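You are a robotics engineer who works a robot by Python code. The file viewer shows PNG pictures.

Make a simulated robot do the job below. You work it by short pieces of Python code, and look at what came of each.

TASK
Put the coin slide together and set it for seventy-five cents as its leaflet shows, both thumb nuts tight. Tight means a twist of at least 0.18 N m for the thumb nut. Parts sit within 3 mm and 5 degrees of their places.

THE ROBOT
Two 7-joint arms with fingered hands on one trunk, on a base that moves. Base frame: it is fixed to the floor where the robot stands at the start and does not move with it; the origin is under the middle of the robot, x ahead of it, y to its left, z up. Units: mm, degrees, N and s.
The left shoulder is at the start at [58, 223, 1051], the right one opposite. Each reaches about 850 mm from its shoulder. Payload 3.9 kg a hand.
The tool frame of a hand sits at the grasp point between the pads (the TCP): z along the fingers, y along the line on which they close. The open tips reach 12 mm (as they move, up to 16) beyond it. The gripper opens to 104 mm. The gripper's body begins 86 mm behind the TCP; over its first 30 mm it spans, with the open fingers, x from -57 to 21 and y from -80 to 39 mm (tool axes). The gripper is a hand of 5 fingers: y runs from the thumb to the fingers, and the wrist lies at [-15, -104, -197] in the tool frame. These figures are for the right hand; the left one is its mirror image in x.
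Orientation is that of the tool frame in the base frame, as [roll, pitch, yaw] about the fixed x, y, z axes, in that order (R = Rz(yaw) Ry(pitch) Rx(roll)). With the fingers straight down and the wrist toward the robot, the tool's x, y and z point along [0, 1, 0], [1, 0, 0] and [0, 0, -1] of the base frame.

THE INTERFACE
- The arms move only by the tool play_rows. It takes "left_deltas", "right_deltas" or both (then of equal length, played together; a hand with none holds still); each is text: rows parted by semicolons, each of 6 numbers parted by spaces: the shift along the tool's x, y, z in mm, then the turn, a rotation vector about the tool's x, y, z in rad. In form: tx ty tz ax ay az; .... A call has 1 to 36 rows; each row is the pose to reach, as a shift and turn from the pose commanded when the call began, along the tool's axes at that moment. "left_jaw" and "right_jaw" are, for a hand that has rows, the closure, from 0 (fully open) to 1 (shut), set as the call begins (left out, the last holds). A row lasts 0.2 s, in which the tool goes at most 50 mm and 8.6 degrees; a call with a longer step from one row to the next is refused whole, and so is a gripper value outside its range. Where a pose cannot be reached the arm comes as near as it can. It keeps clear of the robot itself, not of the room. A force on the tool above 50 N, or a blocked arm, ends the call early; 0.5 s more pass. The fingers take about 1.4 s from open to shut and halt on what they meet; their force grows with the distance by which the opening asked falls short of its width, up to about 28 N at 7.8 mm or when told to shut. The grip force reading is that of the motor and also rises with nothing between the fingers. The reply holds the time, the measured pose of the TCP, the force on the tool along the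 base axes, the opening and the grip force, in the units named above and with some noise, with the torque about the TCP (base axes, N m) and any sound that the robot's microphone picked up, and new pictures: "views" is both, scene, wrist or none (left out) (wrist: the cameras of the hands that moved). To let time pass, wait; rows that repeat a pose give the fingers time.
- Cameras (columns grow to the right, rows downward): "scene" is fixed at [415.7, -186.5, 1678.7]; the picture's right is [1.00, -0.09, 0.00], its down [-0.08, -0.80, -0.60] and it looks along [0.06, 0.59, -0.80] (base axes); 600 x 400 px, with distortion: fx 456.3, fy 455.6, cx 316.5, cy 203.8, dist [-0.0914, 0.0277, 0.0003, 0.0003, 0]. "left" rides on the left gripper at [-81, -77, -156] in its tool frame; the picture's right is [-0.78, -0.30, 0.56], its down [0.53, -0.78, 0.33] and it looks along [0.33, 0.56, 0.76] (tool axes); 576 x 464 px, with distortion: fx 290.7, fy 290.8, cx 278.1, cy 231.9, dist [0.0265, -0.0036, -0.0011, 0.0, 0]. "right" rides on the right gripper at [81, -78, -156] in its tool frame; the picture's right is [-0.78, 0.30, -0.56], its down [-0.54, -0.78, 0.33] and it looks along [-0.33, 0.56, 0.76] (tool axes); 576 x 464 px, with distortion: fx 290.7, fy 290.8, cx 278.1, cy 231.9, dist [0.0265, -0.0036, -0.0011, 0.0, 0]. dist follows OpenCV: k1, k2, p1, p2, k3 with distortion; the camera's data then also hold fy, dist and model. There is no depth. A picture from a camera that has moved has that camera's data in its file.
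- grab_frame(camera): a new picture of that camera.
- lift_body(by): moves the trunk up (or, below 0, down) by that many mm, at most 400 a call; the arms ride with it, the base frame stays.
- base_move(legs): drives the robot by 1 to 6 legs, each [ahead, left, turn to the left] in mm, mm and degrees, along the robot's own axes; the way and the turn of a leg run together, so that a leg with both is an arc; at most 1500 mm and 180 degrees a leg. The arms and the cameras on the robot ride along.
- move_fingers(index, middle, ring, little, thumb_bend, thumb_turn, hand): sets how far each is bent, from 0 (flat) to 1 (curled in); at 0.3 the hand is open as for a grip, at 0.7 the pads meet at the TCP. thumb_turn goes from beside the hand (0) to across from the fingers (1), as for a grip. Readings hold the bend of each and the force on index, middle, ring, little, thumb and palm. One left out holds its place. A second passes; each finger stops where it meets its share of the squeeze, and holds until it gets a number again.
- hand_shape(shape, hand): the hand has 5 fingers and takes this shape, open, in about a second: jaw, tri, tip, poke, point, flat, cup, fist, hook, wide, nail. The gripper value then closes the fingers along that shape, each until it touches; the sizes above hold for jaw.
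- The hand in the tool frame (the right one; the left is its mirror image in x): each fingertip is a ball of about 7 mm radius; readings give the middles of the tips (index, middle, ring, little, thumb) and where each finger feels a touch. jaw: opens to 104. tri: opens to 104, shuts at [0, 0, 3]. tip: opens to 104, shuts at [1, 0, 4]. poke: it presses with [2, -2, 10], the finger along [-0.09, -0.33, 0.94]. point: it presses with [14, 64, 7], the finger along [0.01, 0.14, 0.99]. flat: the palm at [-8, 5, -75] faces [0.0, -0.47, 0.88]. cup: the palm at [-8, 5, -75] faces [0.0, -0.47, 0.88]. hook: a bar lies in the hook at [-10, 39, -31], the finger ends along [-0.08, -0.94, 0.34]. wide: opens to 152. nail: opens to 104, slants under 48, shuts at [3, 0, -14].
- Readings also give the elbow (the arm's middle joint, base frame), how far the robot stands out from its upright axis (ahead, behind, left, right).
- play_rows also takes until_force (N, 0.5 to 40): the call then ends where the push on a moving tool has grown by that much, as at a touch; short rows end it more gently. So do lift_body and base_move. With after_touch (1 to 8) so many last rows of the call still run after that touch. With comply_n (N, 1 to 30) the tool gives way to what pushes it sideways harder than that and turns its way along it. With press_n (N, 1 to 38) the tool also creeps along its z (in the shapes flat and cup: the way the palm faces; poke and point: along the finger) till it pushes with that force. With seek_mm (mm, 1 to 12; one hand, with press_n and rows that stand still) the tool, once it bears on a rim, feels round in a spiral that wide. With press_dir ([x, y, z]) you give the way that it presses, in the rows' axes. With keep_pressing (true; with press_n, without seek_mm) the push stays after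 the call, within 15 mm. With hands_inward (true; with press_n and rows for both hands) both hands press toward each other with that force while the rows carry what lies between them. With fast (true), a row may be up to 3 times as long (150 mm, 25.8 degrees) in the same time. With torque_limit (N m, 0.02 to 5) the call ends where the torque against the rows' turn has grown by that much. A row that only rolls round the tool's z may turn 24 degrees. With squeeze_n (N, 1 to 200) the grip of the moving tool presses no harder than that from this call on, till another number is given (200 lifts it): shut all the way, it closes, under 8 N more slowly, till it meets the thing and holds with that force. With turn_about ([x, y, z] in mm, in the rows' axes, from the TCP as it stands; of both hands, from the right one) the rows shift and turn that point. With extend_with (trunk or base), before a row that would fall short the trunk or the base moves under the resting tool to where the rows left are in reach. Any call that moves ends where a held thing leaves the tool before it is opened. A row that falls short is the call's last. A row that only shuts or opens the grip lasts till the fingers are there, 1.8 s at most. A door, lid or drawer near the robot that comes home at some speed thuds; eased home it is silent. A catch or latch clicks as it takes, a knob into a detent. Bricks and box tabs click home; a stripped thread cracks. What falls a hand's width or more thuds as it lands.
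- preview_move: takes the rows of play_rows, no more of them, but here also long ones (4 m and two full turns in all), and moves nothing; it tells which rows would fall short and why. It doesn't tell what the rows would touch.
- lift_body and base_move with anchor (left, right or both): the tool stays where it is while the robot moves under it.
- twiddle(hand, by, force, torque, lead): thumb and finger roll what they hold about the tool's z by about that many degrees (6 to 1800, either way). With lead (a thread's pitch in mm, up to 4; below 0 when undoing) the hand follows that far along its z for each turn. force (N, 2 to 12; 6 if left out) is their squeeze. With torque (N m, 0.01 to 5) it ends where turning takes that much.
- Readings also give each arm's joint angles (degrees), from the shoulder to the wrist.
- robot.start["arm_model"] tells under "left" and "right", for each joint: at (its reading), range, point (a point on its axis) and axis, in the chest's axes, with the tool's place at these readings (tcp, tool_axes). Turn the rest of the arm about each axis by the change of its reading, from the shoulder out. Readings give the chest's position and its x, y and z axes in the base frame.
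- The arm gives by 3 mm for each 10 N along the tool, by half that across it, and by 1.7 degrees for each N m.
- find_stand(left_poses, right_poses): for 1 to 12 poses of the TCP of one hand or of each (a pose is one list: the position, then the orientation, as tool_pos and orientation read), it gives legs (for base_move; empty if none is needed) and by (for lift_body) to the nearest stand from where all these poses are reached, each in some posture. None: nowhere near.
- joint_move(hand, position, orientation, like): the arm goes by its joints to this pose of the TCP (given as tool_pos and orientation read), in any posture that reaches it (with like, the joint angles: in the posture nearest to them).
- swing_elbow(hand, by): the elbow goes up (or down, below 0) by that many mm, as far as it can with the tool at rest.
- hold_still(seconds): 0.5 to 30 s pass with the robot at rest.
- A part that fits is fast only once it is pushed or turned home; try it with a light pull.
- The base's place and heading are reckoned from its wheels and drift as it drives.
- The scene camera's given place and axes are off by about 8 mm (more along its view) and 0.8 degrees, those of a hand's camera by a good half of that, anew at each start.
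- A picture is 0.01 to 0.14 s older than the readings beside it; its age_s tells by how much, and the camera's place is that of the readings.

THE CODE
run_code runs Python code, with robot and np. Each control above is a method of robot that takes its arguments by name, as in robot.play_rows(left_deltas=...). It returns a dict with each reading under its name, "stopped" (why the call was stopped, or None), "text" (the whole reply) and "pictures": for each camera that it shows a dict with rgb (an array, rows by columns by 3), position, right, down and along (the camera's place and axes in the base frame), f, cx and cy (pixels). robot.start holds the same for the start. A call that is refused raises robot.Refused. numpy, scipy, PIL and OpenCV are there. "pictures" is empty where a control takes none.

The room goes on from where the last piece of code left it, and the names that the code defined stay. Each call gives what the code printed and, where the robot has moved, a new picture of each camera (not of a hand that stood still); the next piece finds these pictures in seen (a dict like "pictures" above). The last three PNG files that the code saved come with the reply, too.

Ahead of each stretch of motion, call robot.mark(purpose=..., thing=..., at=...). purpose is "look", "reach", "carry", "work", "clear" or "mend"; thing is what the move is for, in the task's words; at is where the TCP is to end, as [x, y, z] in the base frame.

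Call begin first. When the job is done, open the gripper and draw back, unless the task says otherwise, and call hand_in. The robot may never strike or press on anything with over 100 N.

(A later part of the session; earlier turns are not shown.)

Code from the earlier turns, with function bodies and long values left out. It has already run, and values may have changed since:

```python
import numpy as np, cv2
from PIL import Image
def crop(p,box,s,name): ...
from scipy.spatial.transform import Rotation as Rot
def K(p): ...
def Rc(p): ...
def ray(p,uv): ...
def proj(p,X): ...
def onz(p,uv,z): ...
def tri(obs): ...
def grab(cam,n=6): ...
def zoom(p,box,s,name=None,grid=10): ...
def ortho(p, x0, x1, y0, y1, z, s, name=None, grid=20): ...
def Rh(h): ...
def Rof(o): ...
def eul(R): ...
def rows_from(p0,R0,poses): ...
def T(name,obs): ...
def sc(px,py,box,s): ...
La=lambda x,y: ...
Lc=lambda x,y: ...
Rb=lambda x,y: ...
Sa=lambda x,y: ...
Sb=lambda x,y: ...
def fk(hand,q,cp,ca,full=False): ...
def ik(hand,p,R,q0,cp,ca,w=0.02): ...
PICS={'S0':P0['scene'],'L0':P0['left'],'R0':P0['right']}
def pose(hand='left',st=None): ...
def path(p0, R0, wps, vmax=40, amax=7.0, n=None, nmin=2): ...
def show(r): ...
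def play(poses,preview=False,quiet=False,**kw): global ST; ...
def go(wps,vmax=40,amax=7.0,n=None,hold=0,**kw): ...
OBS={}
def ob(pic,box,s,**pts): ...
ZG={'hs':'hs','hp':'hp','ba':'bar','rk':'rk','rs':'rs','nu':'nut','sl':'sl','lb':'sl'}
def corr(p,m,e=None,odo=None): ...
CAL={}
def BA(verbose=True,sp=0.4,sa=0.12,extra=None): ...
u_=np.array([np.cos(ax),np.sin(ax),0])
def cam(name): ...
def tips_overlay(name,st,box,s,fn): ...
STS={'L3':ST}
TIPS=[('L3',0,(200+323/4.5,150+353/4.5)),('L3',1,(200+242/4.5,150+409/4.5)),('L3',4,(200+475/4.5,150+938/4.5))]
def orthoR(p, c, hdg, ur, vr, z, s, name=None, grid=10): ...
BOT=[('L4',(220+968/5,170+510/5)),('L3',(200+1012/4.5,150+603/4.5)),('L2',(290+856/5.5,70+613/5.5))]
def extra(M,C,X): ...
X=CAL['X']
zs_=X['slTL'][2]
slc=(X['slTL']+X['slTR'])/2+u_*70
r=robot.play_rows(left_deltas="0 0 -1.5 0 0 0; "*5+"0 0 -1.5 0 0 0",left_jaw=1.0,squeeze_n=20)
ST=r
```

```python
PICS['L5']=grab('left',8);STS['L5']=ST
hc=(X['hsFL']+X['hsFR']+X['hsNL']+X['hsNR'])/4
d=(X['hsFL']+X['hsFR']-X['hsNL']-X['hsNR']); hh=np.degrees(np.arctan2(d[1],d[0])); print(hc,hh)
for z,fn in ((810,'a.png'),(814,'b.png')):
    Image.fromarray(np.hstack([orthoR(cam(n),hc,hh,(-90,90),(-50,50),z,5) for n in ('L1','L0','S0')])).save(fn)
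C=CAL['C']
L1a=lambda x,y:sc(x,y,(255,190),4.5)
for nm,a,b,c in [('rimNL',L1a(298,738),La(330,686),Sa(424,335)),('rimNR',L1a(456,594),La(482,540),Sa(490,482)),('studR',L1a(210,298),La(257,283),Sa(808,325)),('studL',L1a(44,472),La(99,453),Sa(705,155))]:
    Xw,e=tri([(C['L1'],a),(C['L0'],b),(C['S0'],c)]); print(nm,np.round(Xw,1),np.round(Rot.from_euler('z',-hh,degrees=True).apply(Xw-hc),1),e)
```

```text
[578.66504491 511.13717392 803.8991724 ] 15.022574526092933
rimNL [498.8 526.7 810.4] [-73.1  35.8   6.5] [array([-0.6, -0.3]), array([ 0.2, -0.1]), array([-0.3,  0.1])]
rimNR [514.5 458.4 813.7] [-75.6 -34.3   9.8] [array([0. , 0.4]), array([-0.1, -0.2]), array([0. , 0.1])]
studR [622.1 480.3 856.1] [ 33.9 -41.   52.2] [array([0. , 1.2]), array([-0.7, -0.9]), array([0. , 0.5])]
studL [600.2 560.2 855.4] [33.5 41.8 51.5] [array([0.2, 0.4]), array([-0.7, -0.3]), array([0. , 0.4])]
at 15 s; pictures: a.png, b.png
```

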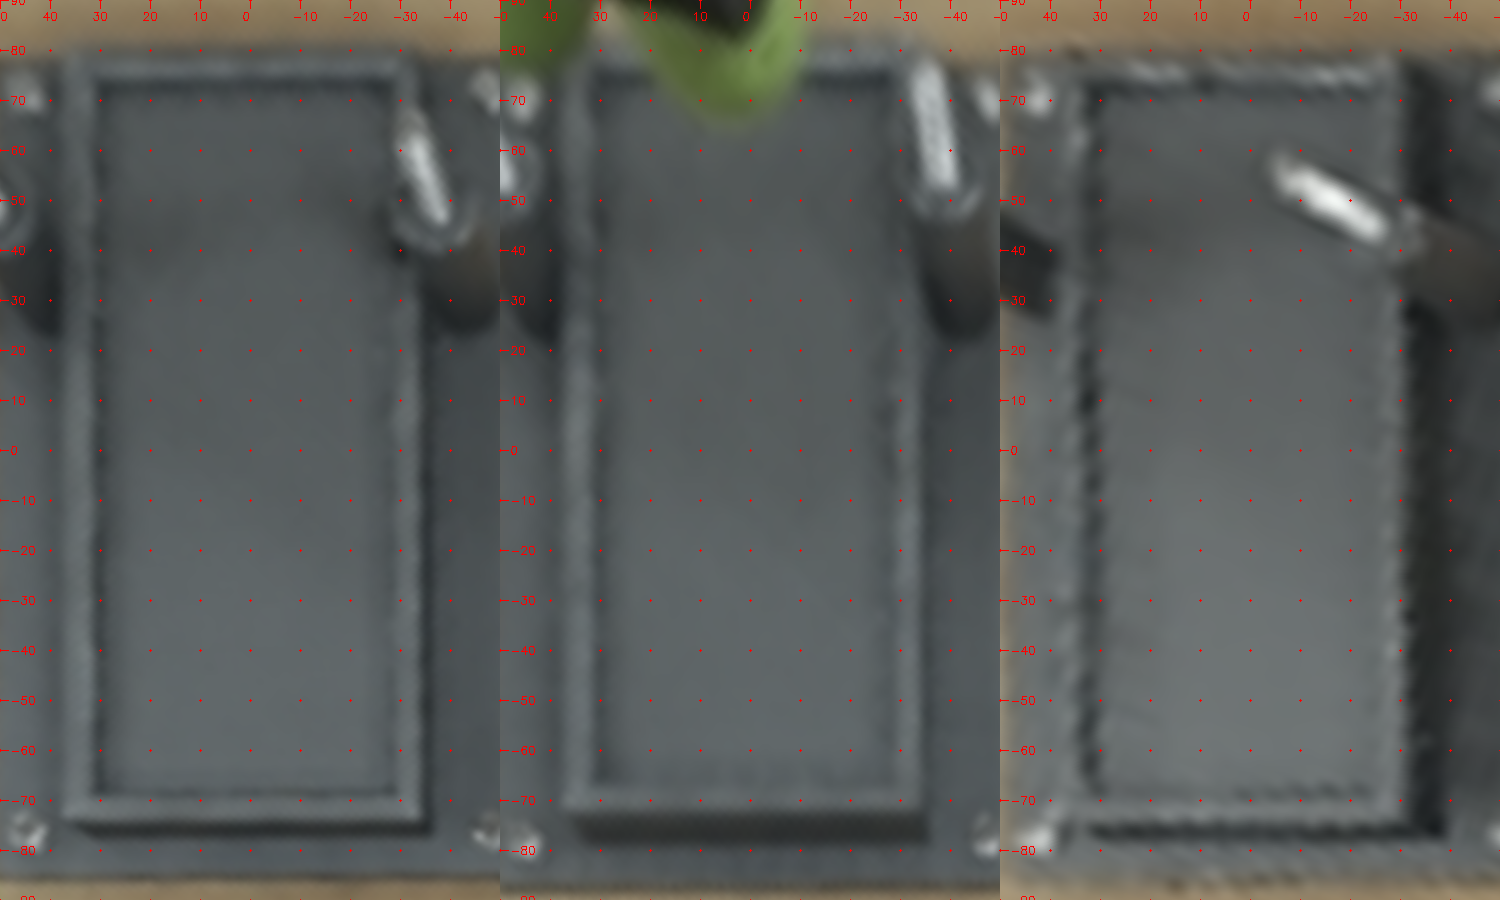

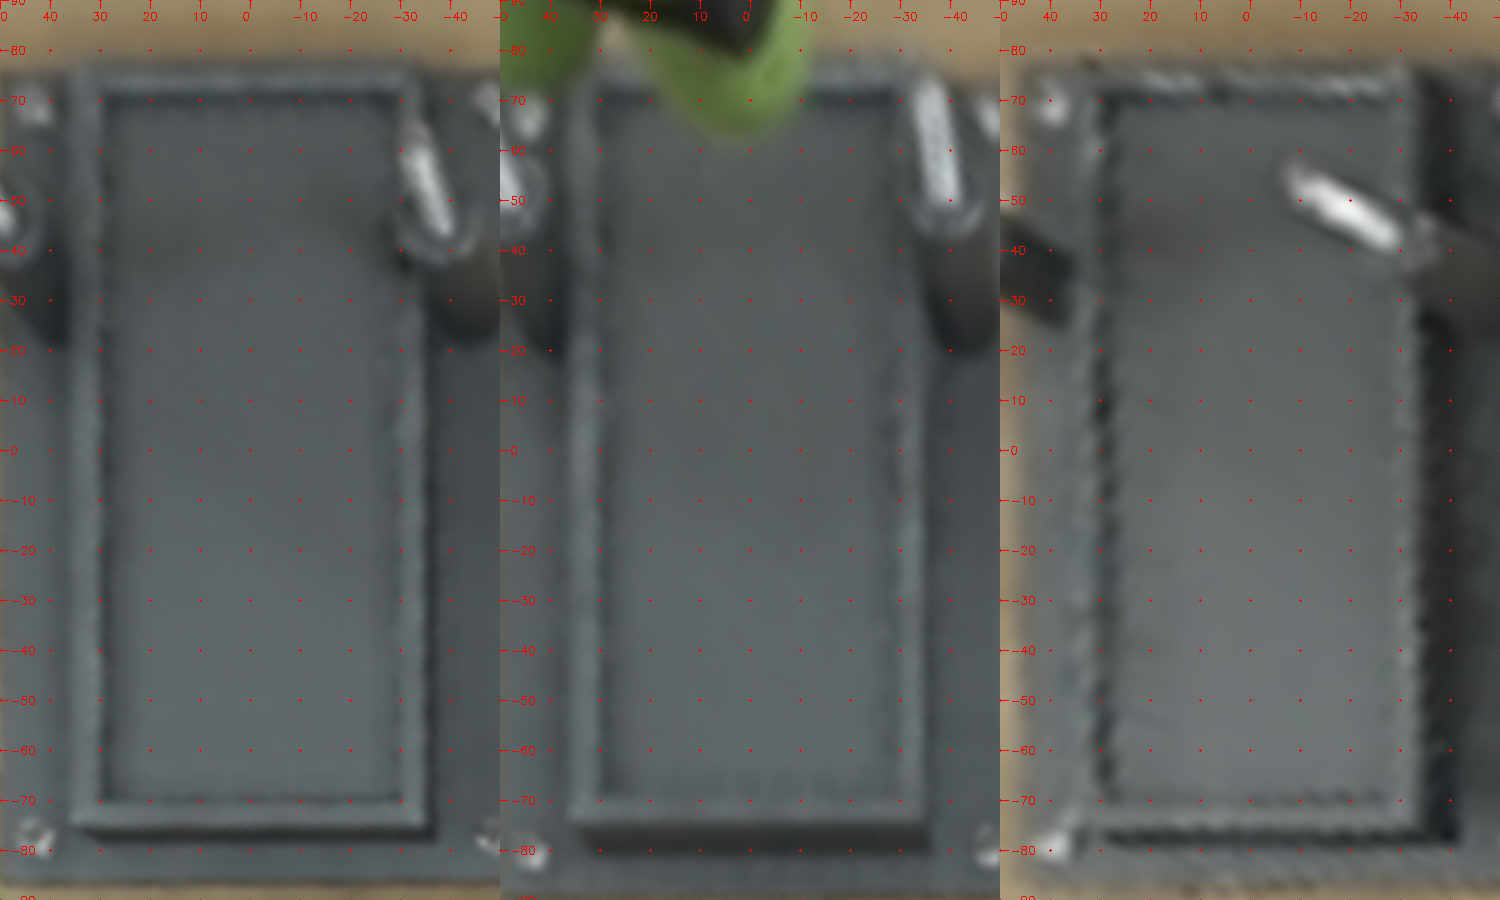

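```python
p0,R0=pose()
uh=np.array([np.cos(np.radians(hh)),np.sin(np.radians(hh)),0]);vh=np.array([-uh[1],uh[0],0])
t=hc-5.5*uh; t[2]=880
w1=[([p0[0]-2,p0[1]+4,850],Rh(-55)),([615,230,890],Rh(-5)),([580,400,895],Rh(65)),(t,Rh(105))]
ps=[(p0+[0,0,3],R0),(p0+[0,0,9],R0)]+path(p0+[0,0,9],R0,w1,vmax=36,amax=7.3)
print(len(ps))
play(ps,preview=True)
robot.mark(purpose="carry",thing="coin slide",at=[float(v) for v in t])
r=play(ps+[ps[-1]])
PICS['L6']=grab('left',8);STS['L6']=ST
zoom(PICS['L6'],(200,120,460,400),4.2,'a.png')
```

```text
30
every row is in reach
left fingertips at the last pose, as now bent (base frame): [[575.0, 544.0, 876.0], [557.0, 540.0, 876.0], [552.0, 498.0, 940.0], [542.0, 494.0, 947.0], [583.0, 478.0, 877.0]]
stopped: None
   time_s: 21.8
   left_tool_pos: [574.2, 510.9, 880.0]
   left_orientation: [179.7, -0.3, -165.2]
   left_wrist_force: [-0.2, -0.6, -2.1]
   left_ft_torque: [0.0, 0.0, 0.0]
   left_gripper_width: 47.2
   left_gripper_force: 20.0
   left_shape: tri
   left_bend: [0.5, 0.5, 1.0, 1.0, 0.55, 1.0]
   left_finger forces: [10.0, 9.3, 0.1, 0.1, 19.2, 0.0]
   left_fingertips: [[-9.6, 32.7, 4.3], [7.5, 33.8, 3.3], [25.5, -4.1, -65.9], [37.2, -4.5, -70.1], [0.2, -31.9, 2.7]]
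   left_touch: [[-8.2, 28.0, 3.5], [8.6, 28.2, 3.3], -, -, [-0.7, -29.0, 3.0]]
   left_joint angles: [-32.5, 126.5, 25.0, 94.0, 86.8, -90.5, 130.2]
   left joints allow a turn about the tool's z of: [200.0, -90.0]
at 22 s; pictures: scene, left, a.png
```

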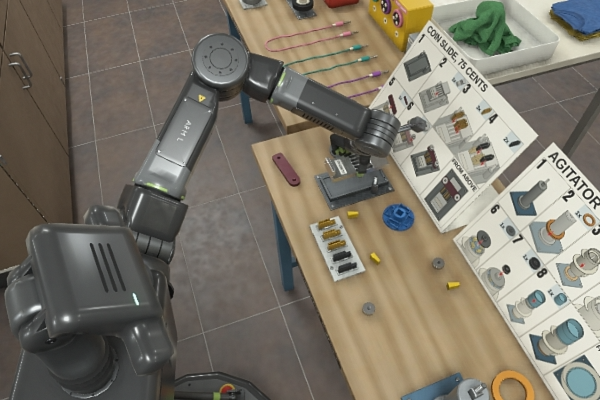

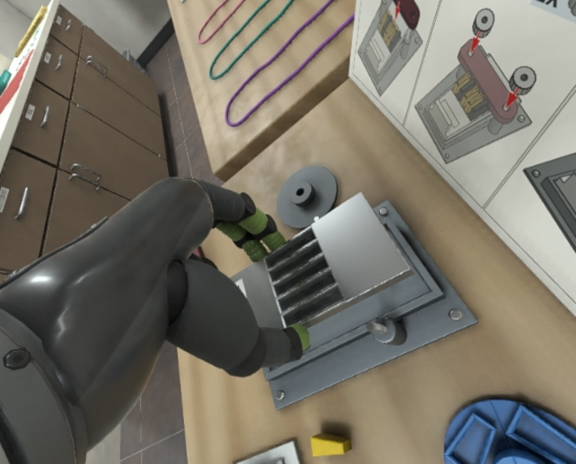

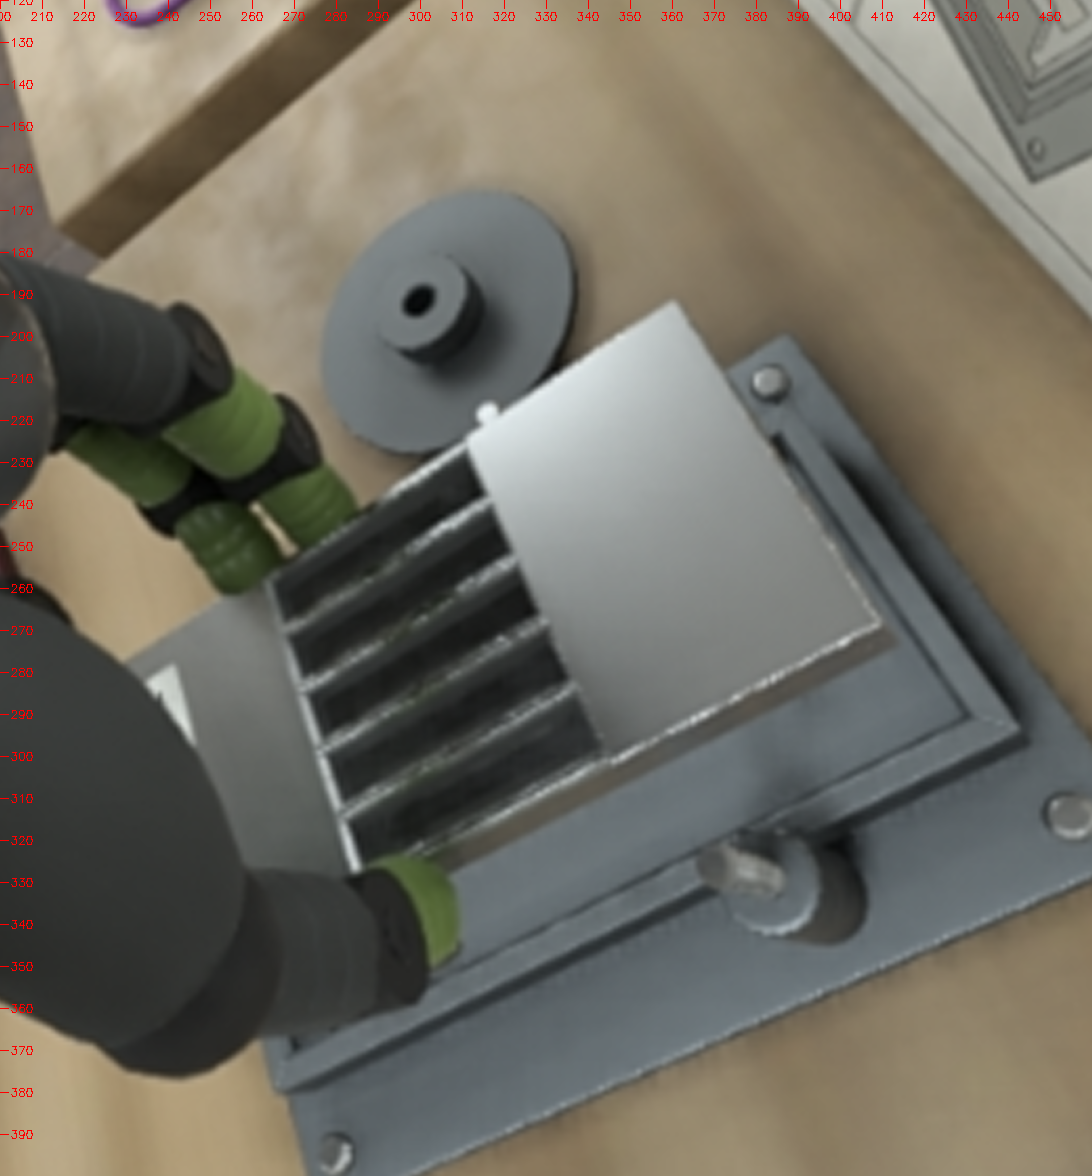

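```python
zoom(PICS['L6'],(345,180,490,360),7,'a.png')
zoom(PICS['L6'],(225,300,410,464),6.5,'b.png')
zoom(PICS['L6'],(400,0,576,180),6,'c.png')
```

```text
at 22 s; pictures: a.png, b.png, c.png
```

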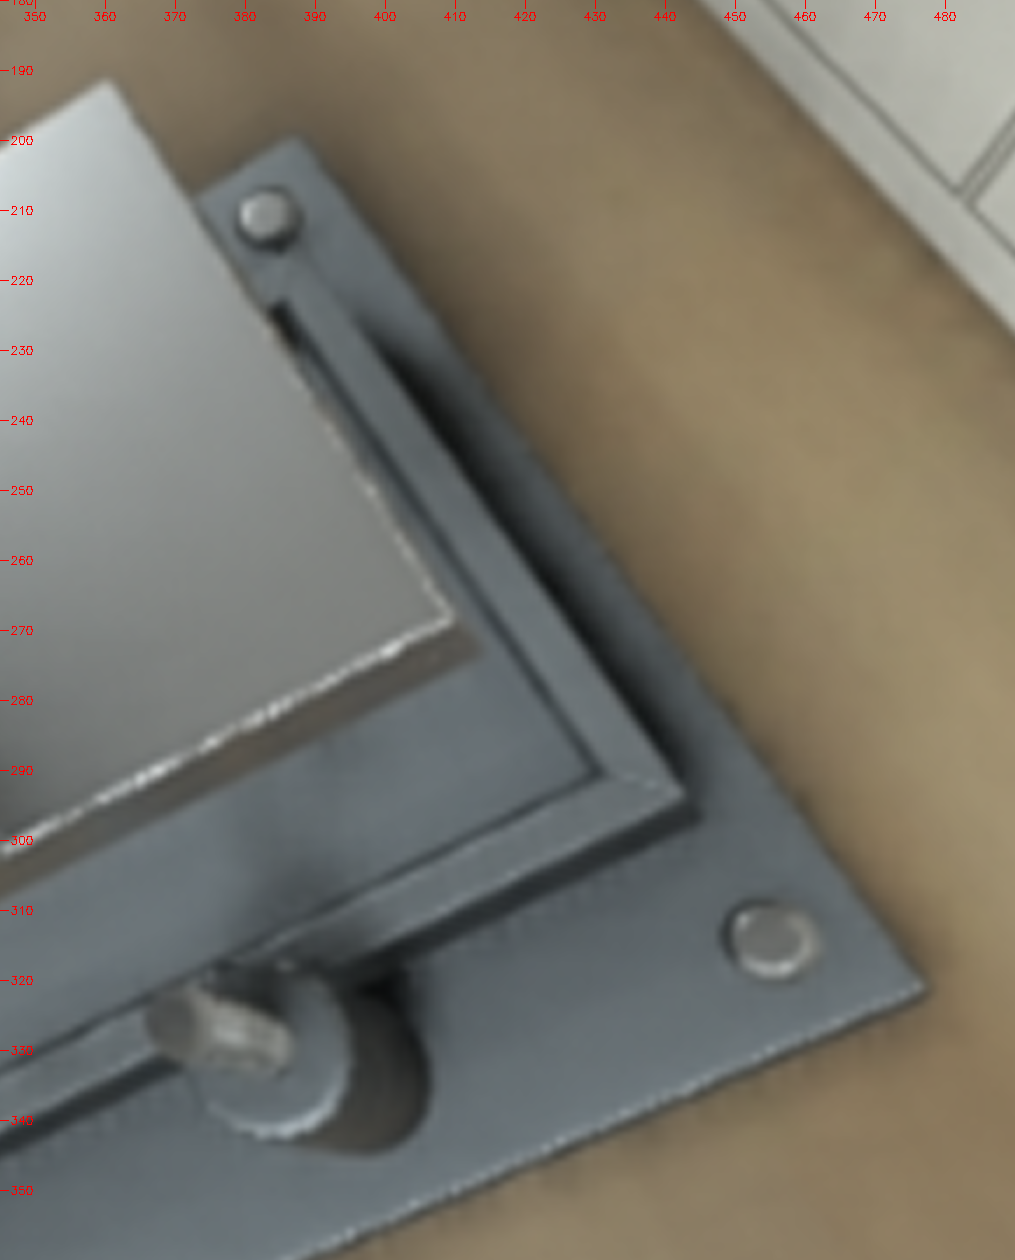

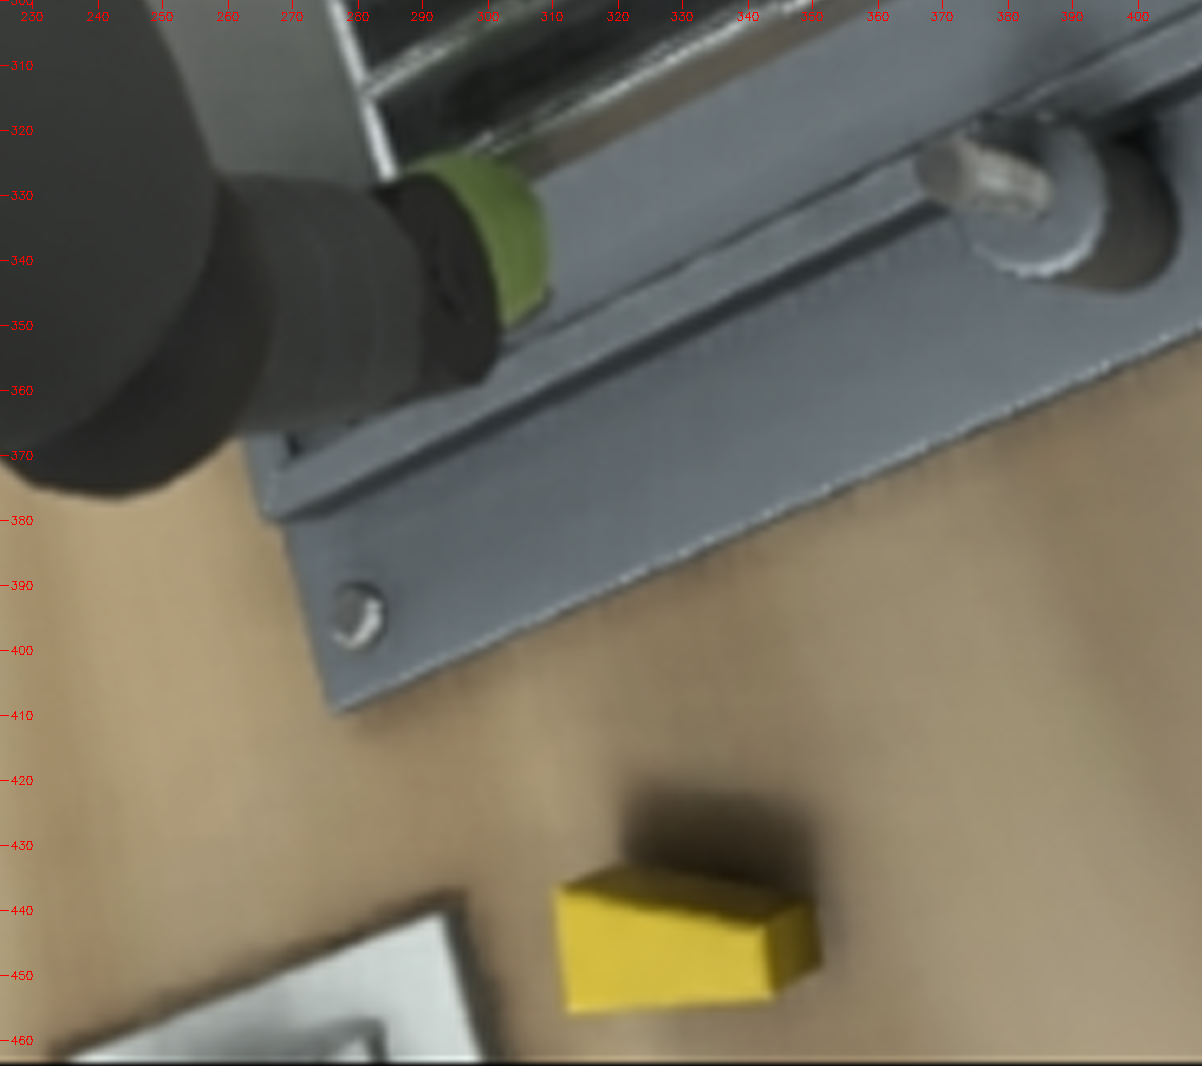

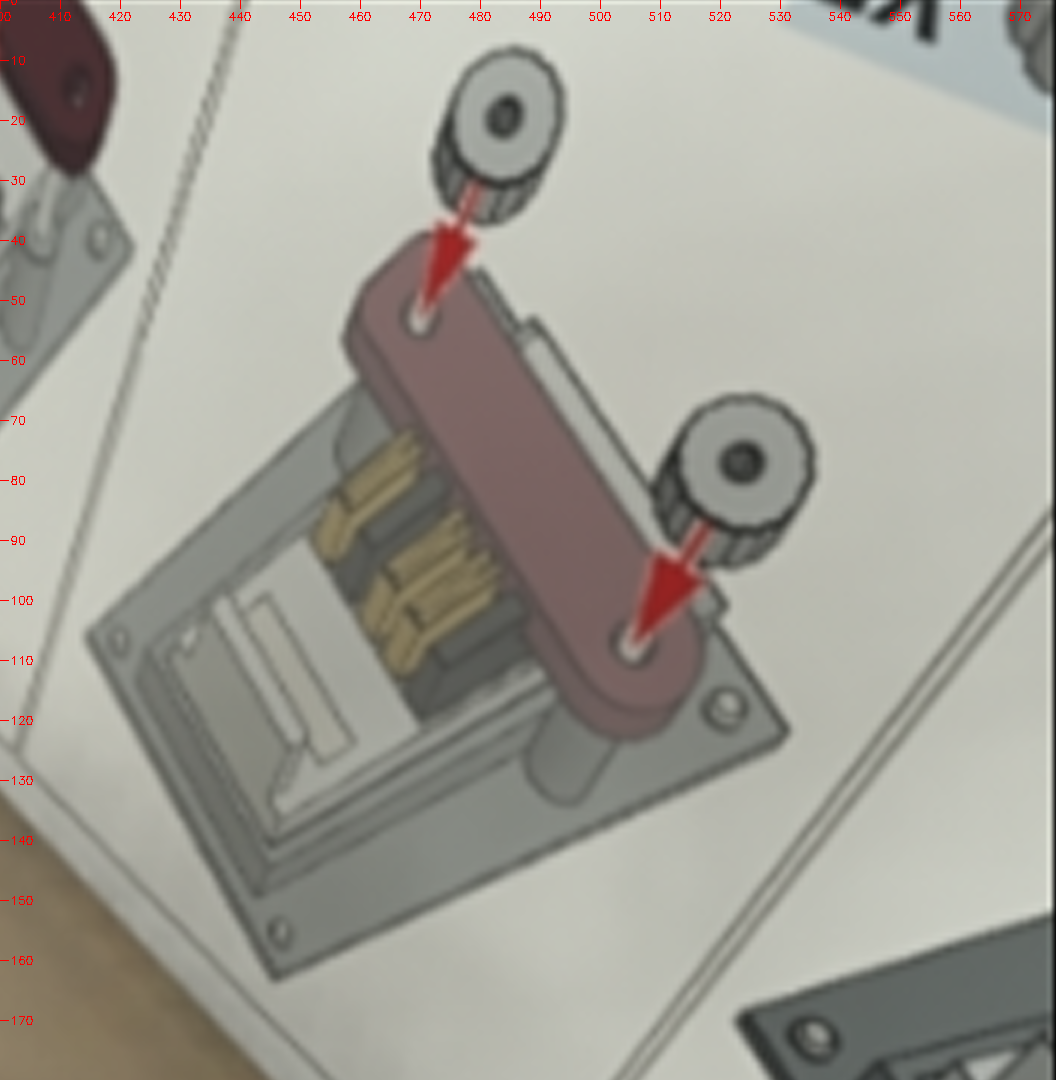

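```python
ob('L6',(345,180),7,hsFL=(267,216),hsFR=(770,939),hpFL=(295,134),hpFR=(929,988),stR=(171,1024))
ob('L6',(225,300),6.5,hsNR=(358,614),hpNR=(331,713),rkFL=(443,912))
OBS[('L6','stL')]=(200+488/4.2,120+413/4.2)
ob('L1',(255,190),4.5,stR=(210,298),stL=(44,472))
ob('L0',(230,150),5,stR=(257,283),stL=(99,453))
ZG['st']='st'
BA(extra=extra)
X=CAL['X'];C=CAL['C']
hc=(X['hsFL']+X['hsFR']+X['hsNL']+X['hsNR'])/4
d=(X['hsFL']+X['hsFR']-X['hsNL']-X['hsNR']); hh=np.degrees(np.arctan2(d[1],d[0])); print(hc,hh)
Zh=Rot.from_euler('z',-hh,degrees=True)
a6=lambda x,y:sc(x,y,(345,180),7);b6=lambda x,y:sc(x,y,(225,300),6.5)
for z in (812,813,814,815,816):
    print(z,np.round(Zh.apply(onz(C['L6'],[a6(605,773),a6(283,300),b6(287,463),a6(686,795),b6(265,520)],z)-hc)[:,:2],1).tolist())
print('studs',Zh.apply(X['stR']-hc),Zh.apply(X['stL']-hc))
# slide in the hand (same camera correction as the housing in this picture)
p0,R0=pose()
for nm,uv in (('TL',a6(455,620)),('TR',a6(108,78))):
    for zt in (0.5,1.3,2.0):
        Xw=onz(C['L6'],[uv],p0[2]-zt)[0]; print(nm,zt,np.round(Zh.apply(Xw-hc),1),np.round(R0.T@(Xw-p0),1))
Image.fromarray(np.hstack([orthoR(cam('L6'),hc,hh,(-90,90),(-50,50),z,6) for z in (814,878.7)])).save('a.png')
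```

```text
S [-2.34 -3.64 11.08  0.42 -0.44 -0.11] sd [3.47 3.52 2.18 0.18 0.19 0.15]
L [-0.1   0.77 -2.29 -0.41 -0.07  0.13] sd [0.63 0.57 0.69 0.12 0.12 0.12]
R [-1.88 -1.32  5.01  0.13 -0.05  0.03] sd [1.82 1.66 1.29 0.18 0.22 0.17]
odo [0.88 0.13 0.07]
L0 rms 0.40 [-0.02 -0.16 -0.09  0.04 -0.01  0.04] [('lbD', array([-1.3,  0.3])), ('stL', array([-1.2, -0.1])), ('stR', array([-0.3, -1.1]))]
L1 rms 0.23 [-0.15  0.01 -0.16 -0.   -0.01  0.  ] [('stR', array([0.4, 0.9]))]
L2 rms 0.19 [-0.21 -0.04 -0.46 -0.09  0.08  0.04] []
L3 rms 0.19 [ 0.29 -0.15  0.18 -0.07 -0.06  0.06] []
L4 rms 0.16 [-0.07  0.45  0.24  0.14  0.01 -0.06] []
L6 rms 0.16 [ 0.17  0.27  0.18  0.06 -0.02 -0.07] []
R0 rms 0.24 [-0.06 -0.04 -0.11 -0.    0.04 -0.02] []
R1 rms 0.23 [ 0.02  0.02  0.18  0.02 -0.05  0.03] []
S0 rms 0.29 [ 0. -0. -0.  0. -0.  0.] []
barL [400.5 606.8 809.3]
barR [434.2 530.9 809.3]
bsA [703.1  23.2 808.3]
bsB [604.3  -3.7 808.3]
hpFL [644.9 587.2 802.4]
hpFR [674.6 480.  802.4]
hpNL [483.9 543.1 802.4]
hpNR [513.  436.3 802.4]
hsFL [639.2 577.1 804.1]
hsFR [663.9 486.1 804.1]
hsNL [494.4 538.3 804.1]
hsNR [519.3 447.2 804.1]
lbA [673.  154.3 811.9]
lbB [686.3 110.  811.9]
lbC [661.2 146.8 811.9]
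lbD [698.2 117.7 811.9]
nutF [726.1 268.5 814.2]
nutN [559.2 180.7 814.2]
rkFL [528.8 416.4 805. ]
rkFR [568.1 269.7 805. ]
rkNL [458.8 397.3 805. ]
rkNR [499.2 251.1 805. ]
rsL [530.9 384.9 806.5]
rsR [496.7 282.7 806.5]
slTL [572.5  94.4 811.9]
slTR [604.2  47.8 811.9]
stL [600.4 561.7 857.1]
stR [622.  480.1 857.1]
{'bar': 2.03, 'bs': 1.13, 'hp': 0.91, 'hs': 0.89, 'nut': 0.76, 'rk': 0.79, 'rs': 0.94, 'sl': 0.5, 'st': 0.87}
[579.22563596 512.16073306 804.08057888] 15.022917513061781
812 [[71.4, -29.2], [71.2, 32.3], [-73.8, -29.0], [76.3, -34.1], [-79.3, -34.0]]
813 [[71.4, -29.4], [71.3, 31.8], [-73.1, -29.3], [76.3, -34.3], [-78.6, -34.2]]
814 [[71.4, -29.6], [71.3, 31.3], [-72.4, -29.5], [76.3, -34.6], [-77.9, -34.4]]
815 [[71.5, -29.8], [71.3, 30.8], [-71.7, -29.7], [76.3, -34.8], [-77.2, -34.7]]
816 [[71.5, -30.1], [71.4, 30.3], [-71.0, -29.9], [76.3, -35.0], [-76.5, -34.9]]
studs [ 33.04895317 -42.03204439  53.06190953] [33.34321616 42.36867912 53.06190953]
TL 0.5 [ 70.8 -30.7  75.4] [-76.1 -30.5  -0.1]
TL 1.3 [ 70.8 -30.4  74.6] [-76.1 -30.2   0.7]
TL 2.0 [ 70.7 -30.2  73.9] [-76.  -30.    1.4]
TR 0.5 [71.5 25.6 75.4] [-76.6  25.8   0.2]
TR 1.3 [71.5 26.2 74.6] [-76.6  26.4   1. ]
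TR 2.0 [71.5 26.6 73.9] [-76.6  26.8   1.7]
at 22 s; pictures: a.png
```

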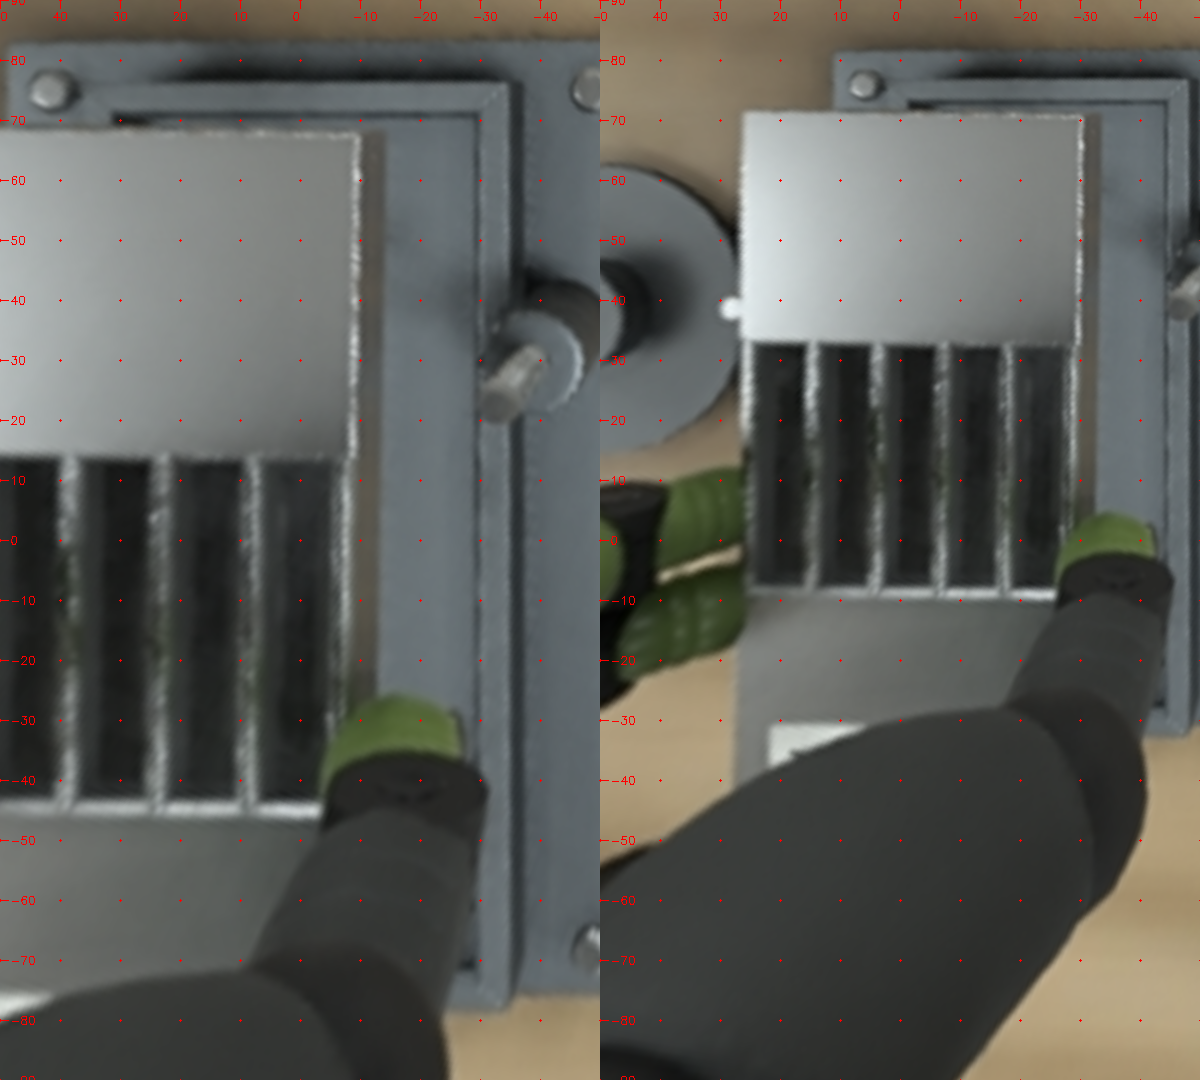

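```python
uh=np.array([np.cos(np.radians(hh)),np.sin(np.radians(hh)),0]);vh=np.array([-uh[1],uh[0],0])
p0,R0=pose()
t=p0-1.1*uh+1.25*vh; t[2]=833
h0=np.degrees(np.arctan2(R0[1,1],R0[0,1])); print(h0)
robot.mark(purpose="carry",thing="coin slide",at=[float(v) for v in t])
r=go([([t[0],t[1],868],Rh(h0+0.65)),(t,Rh(h0+0.65))],vmax=10,hold=1,views='wrist')
print(t)
PICS['L7']=grab('left',8);STS['L7']=ST
p0,R0=pose()
Image.fromarray(np.hstack([orthoR(cam('L7'),hc,hh,(-90,90),(-50,50),z,6) for z in (815.7,p0[2]-1.3)])).save('a.png')
```

```text
104.79842919649613
stopped: None
   time_s: 23.5
   left_tool_pos: [574.0, 512.5, 833.0]
   left_orientation: [-179.9, 0.1, -164.7]
   left_wrist_force: [0.0, 0.3, -2.1]
   left_ft_torque: [0.02, -0.03, 0.01]
   left_gripper_width: 47.2
   left_gripper_force: 20.4
   left_shape: tri
   left_bend: [0.5, 0.5, 1.0, 1.0, 0.55, 1.0]
   left_finger forces: [10.0, 9.8, 0.1, 0.0, 19.6, 0.1]
   left_fingertips: [[-8.0, 33.0, 4.3], [7.5, 33.8, 3.3], [25.5, -4.1, -65.9], [37.2, -4.5, -70.1], [0.2, -31.9, 2.7]]
   left_touch: [[-8.0, 28.6, 4.0], [7.2, 28.3, 2.9], -, -, [0.3, -29.0, 3.3]]
   left_joint angles: [-38.3, 126.2, 24.4, 94.1, 84.9, -85.3, 134.3]
   left joints allow a turn about the tool's z of: [270.0, -90.0]
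[572.81358883 511.82215186 833.        ]
at 24 s; pictures: scene, left, a.png
```

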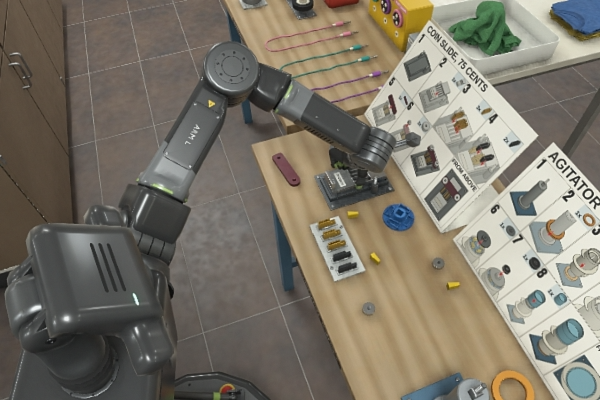

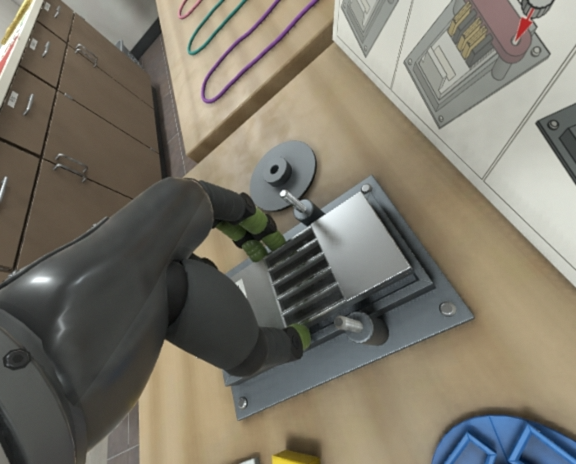

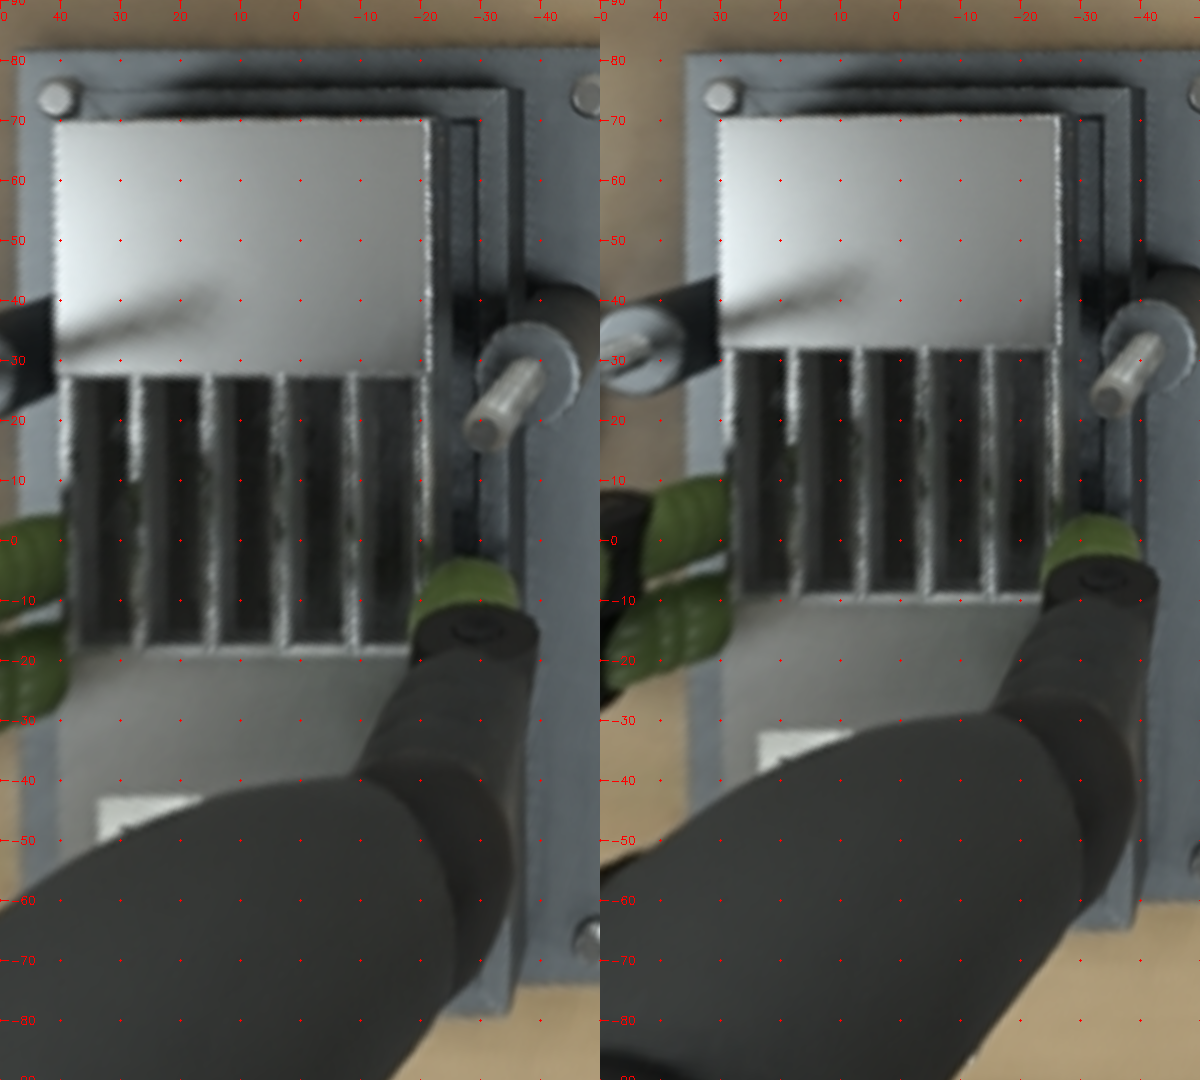

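```python
p0,R0=pose()
t=p0-1.8*uh-1.0*vh
Rt=Rot.from_euler('z',-0.5,degrees=True).as_matrix()@R0
ps=[(np.array([t[0],t[1],z]),Rt) for z in [832.5,832,831.2]+list(np.arange(830.4,821,-0.7))]
robot.mark(purpose="carry",thing="coin slide",at=[float(t[0]),float(t[1]),825.])
r=play(ps,until_force=3.5,views='wrist')
print(t)
PICS['L8']=grab('left',8);STS['L8']=ST
p0,R0=pose()
Image.fromarray(np.hstack([orthoR(cam('L8'),hc,hh,(-90,90),(-50,50),z,6) for z in (815.7,p0[2]-1.3)])).save('a.png')
```

```text
stopped: stopped in row 9 (left hand): the force on the tool changed by as much as was asked; the commanded pose now lies on the row's line, as far along as the tool got
   time_s: 25.9
   left_tool_pos: [571.7, 509.8, 830.4]
   left_orientation: [-179.9, 0.1, -165.2]
   left_wrist_force: [0.5, -0.5, -0.8]
   left_ft_torque: [0.02, -0.02, 0.01]
   left_gripper_width: 47.2
   left_gripper_force: 19.9
   left_shape: tri
   left_bend: [0.5, 0.5, 1.0, 1.0, 0.55, 1.0]
   left_finger forces: [10.7, 10.5, 0.0, 0.0, 20.0, 0.0]
   left_fingertips: [[-8.0, 33.0, 4.3], [7.5, 33.8, 3.3], [25.5, -4.1, -65.9], [37.2, -4.5, -70.1], [0.2, -31.9, 2.7]]
   left_touch: [[-8.8, 28.7, 4.9], [8.7, 29.0, 4.1], -, -, [-0.1, -29.1, 3.1]]
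   left_joint angles: [-38.3, 126.0, 24.3, 95.1, 84.5, -85.1, 134.8]
   left joints allow a turn about the tool's z of: [270.0, -90.0]
   stopped in row 9 (left hand): the force on the tool changed by as much as was asked; the commanded pose now lies on the row's line, as far along as the tool got
[572.52072538 511.06760809 833.        ]
at 26 s; pictures: scene, a.png
```

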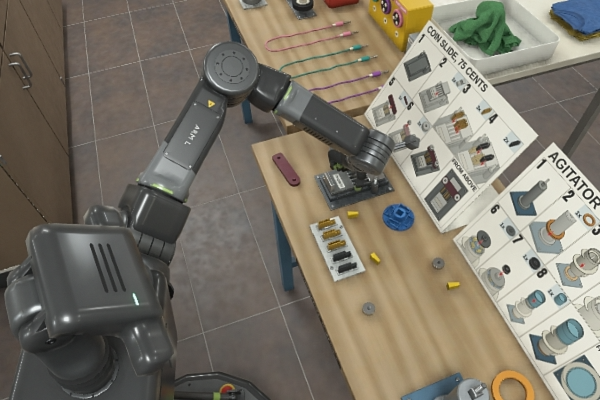

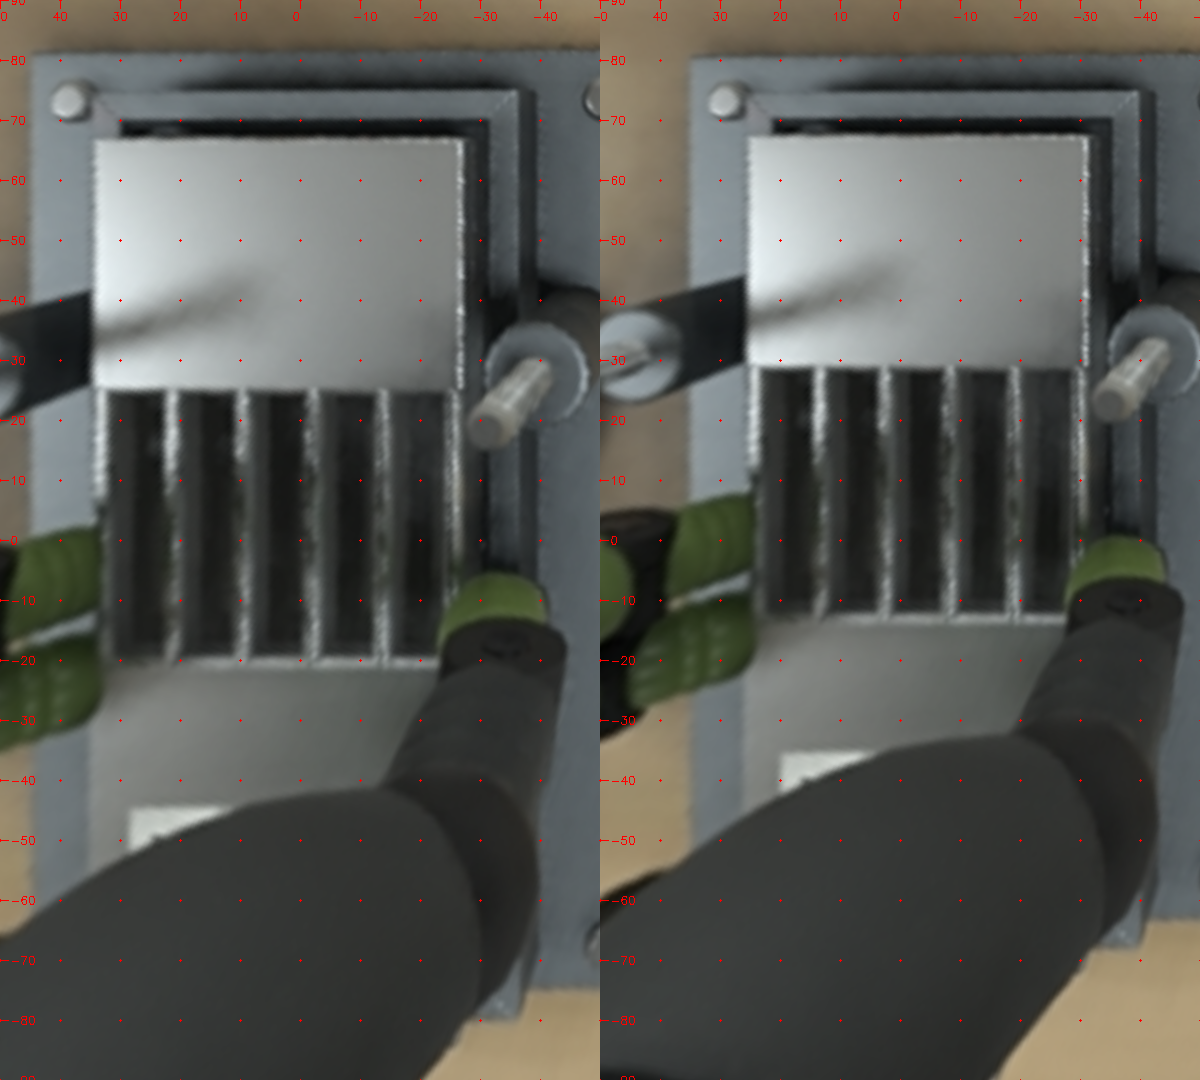

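```python
def rel(ds,**kw):
    # rows given as shifts (and yaw) in the base frame, from the commanded pose
    global ST
    p0,R0=pose()
    ps=[(p0+np.array(d[:3],float),Rot.from_euler('z',d[3] if len(d)>3 else 0,degrees=True).as_matrix()@R0) for d in ds]
    return play(ps,**kw)
d=1.1*uh+1.7*vh
robot.mark(purpose="carry",thing="coin slide",at=[572.3,511.7,830.])
r=rel([d*0.3+[0,0,0.7],d+[0,0,0.7],d+[0,0,0.7],d+[0,0,0.7]])
PICS['L9']=grab('left',8);STS['L9']=ST
p0,R0=pose()
Image.fromarray(np.hstack([orthoR(cam('L9'),hc,hh,(-90,90),(-50,50),z,6) for z in (815.7,p0[2]-1.3)])).save('a.png')
```

```text
stopped: None
   time_s: 26.7
   left_tool_pos: [572.4, 511.4, 830.5]
   left_orientation: [-179.8, 0.1, -165.1]
   left_wrist_force: [-0.4, -1.4, -2.4]
   left_mean force: [0.35, -0.82, -1.34]
   left_ft_torque: [0.01, 0.05, -0.04]
   left_gripper_width: 47.2
   left_gripper_force: 20.4
   left_shape: tri
   left_bend: [0.5, 0.5, 1.0, 1.0, 0.55, 1.0]
   left_finger forces: [9.5, 9.9, 0.0, 0.1, 20.3, 0.0]
   left_fingertips: [[-8.0, 33.0, 4.3], [7.5, 33.8, 3.3], [25.5, -4.1, -65.9], [37.2, -4.5, -70.1], [0.2, -31.9, 2.7]]
   left_touch: [[-7.9, 28.3, 4.2], [7.9, 27.8, 3.7], -, -, [0.7, -28.7, 2.9]]
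   left_joint angles: [-38.4, 126.0, 24.3, 94.6, 84.5, -84.9, 134.4]
   left joints allow a turn about the tool's z of: [100.0, -90.0]
at 27 s; pictures: scene, a.png
```

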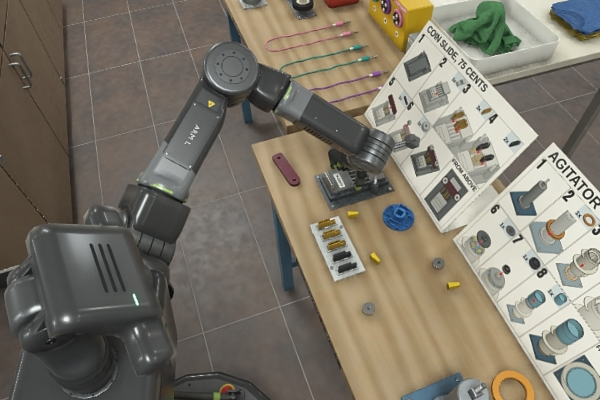

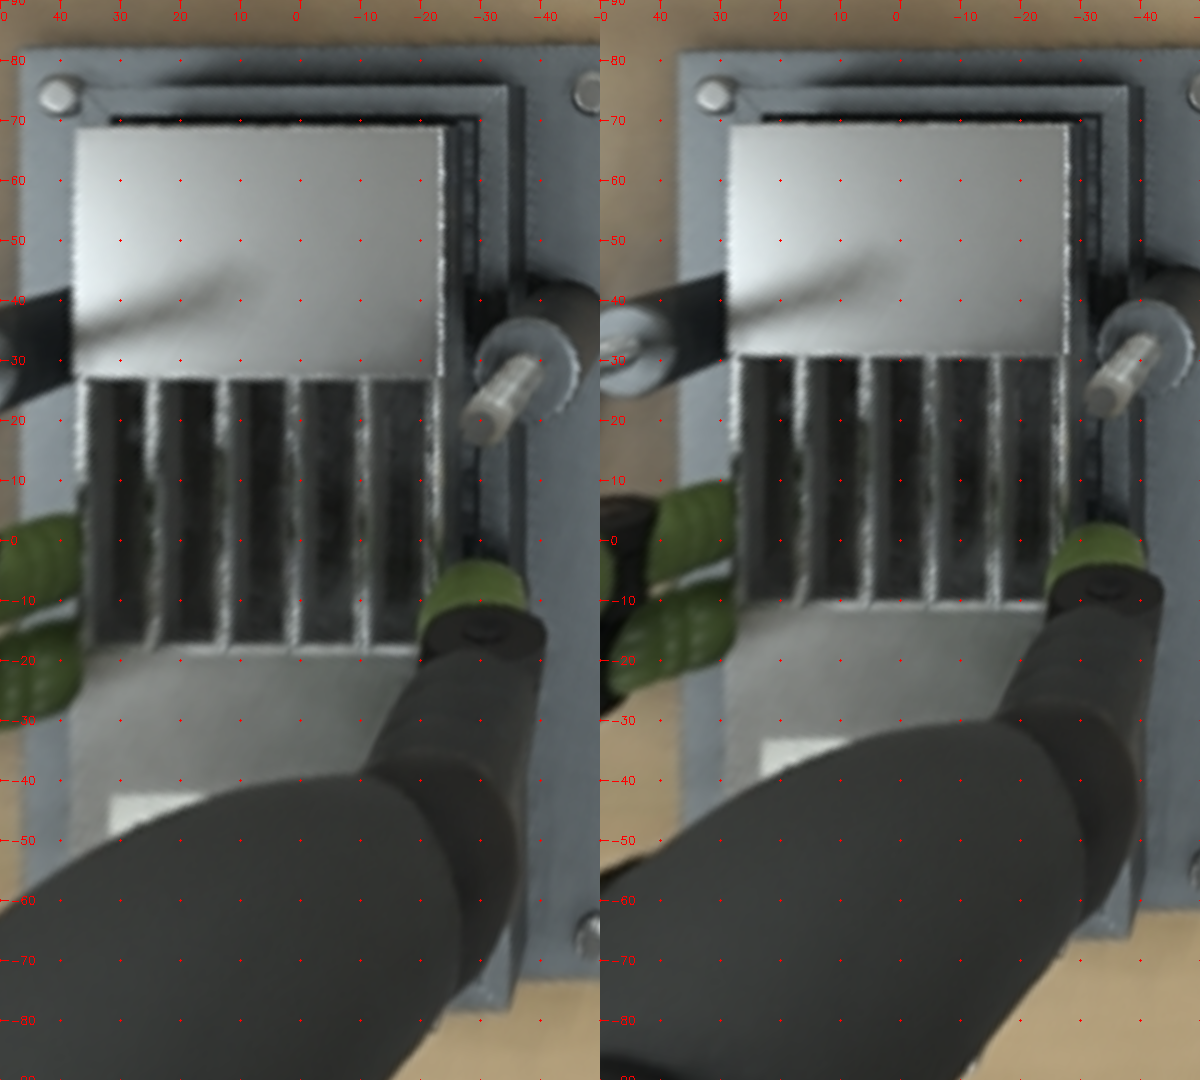

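```python
zoom(PICS['L9'],(335,165,485,350),6.5,'a.png')
zoom(PICS['L9'],(205,300,365,440),7,'b.png')
PICS['S9']=grab('scene',12)
zoom(PICS['S9'],(305,140,405,220),11,'c.png')
```

```text
at 27 s; pictures: a.png, b.png, c.png
```

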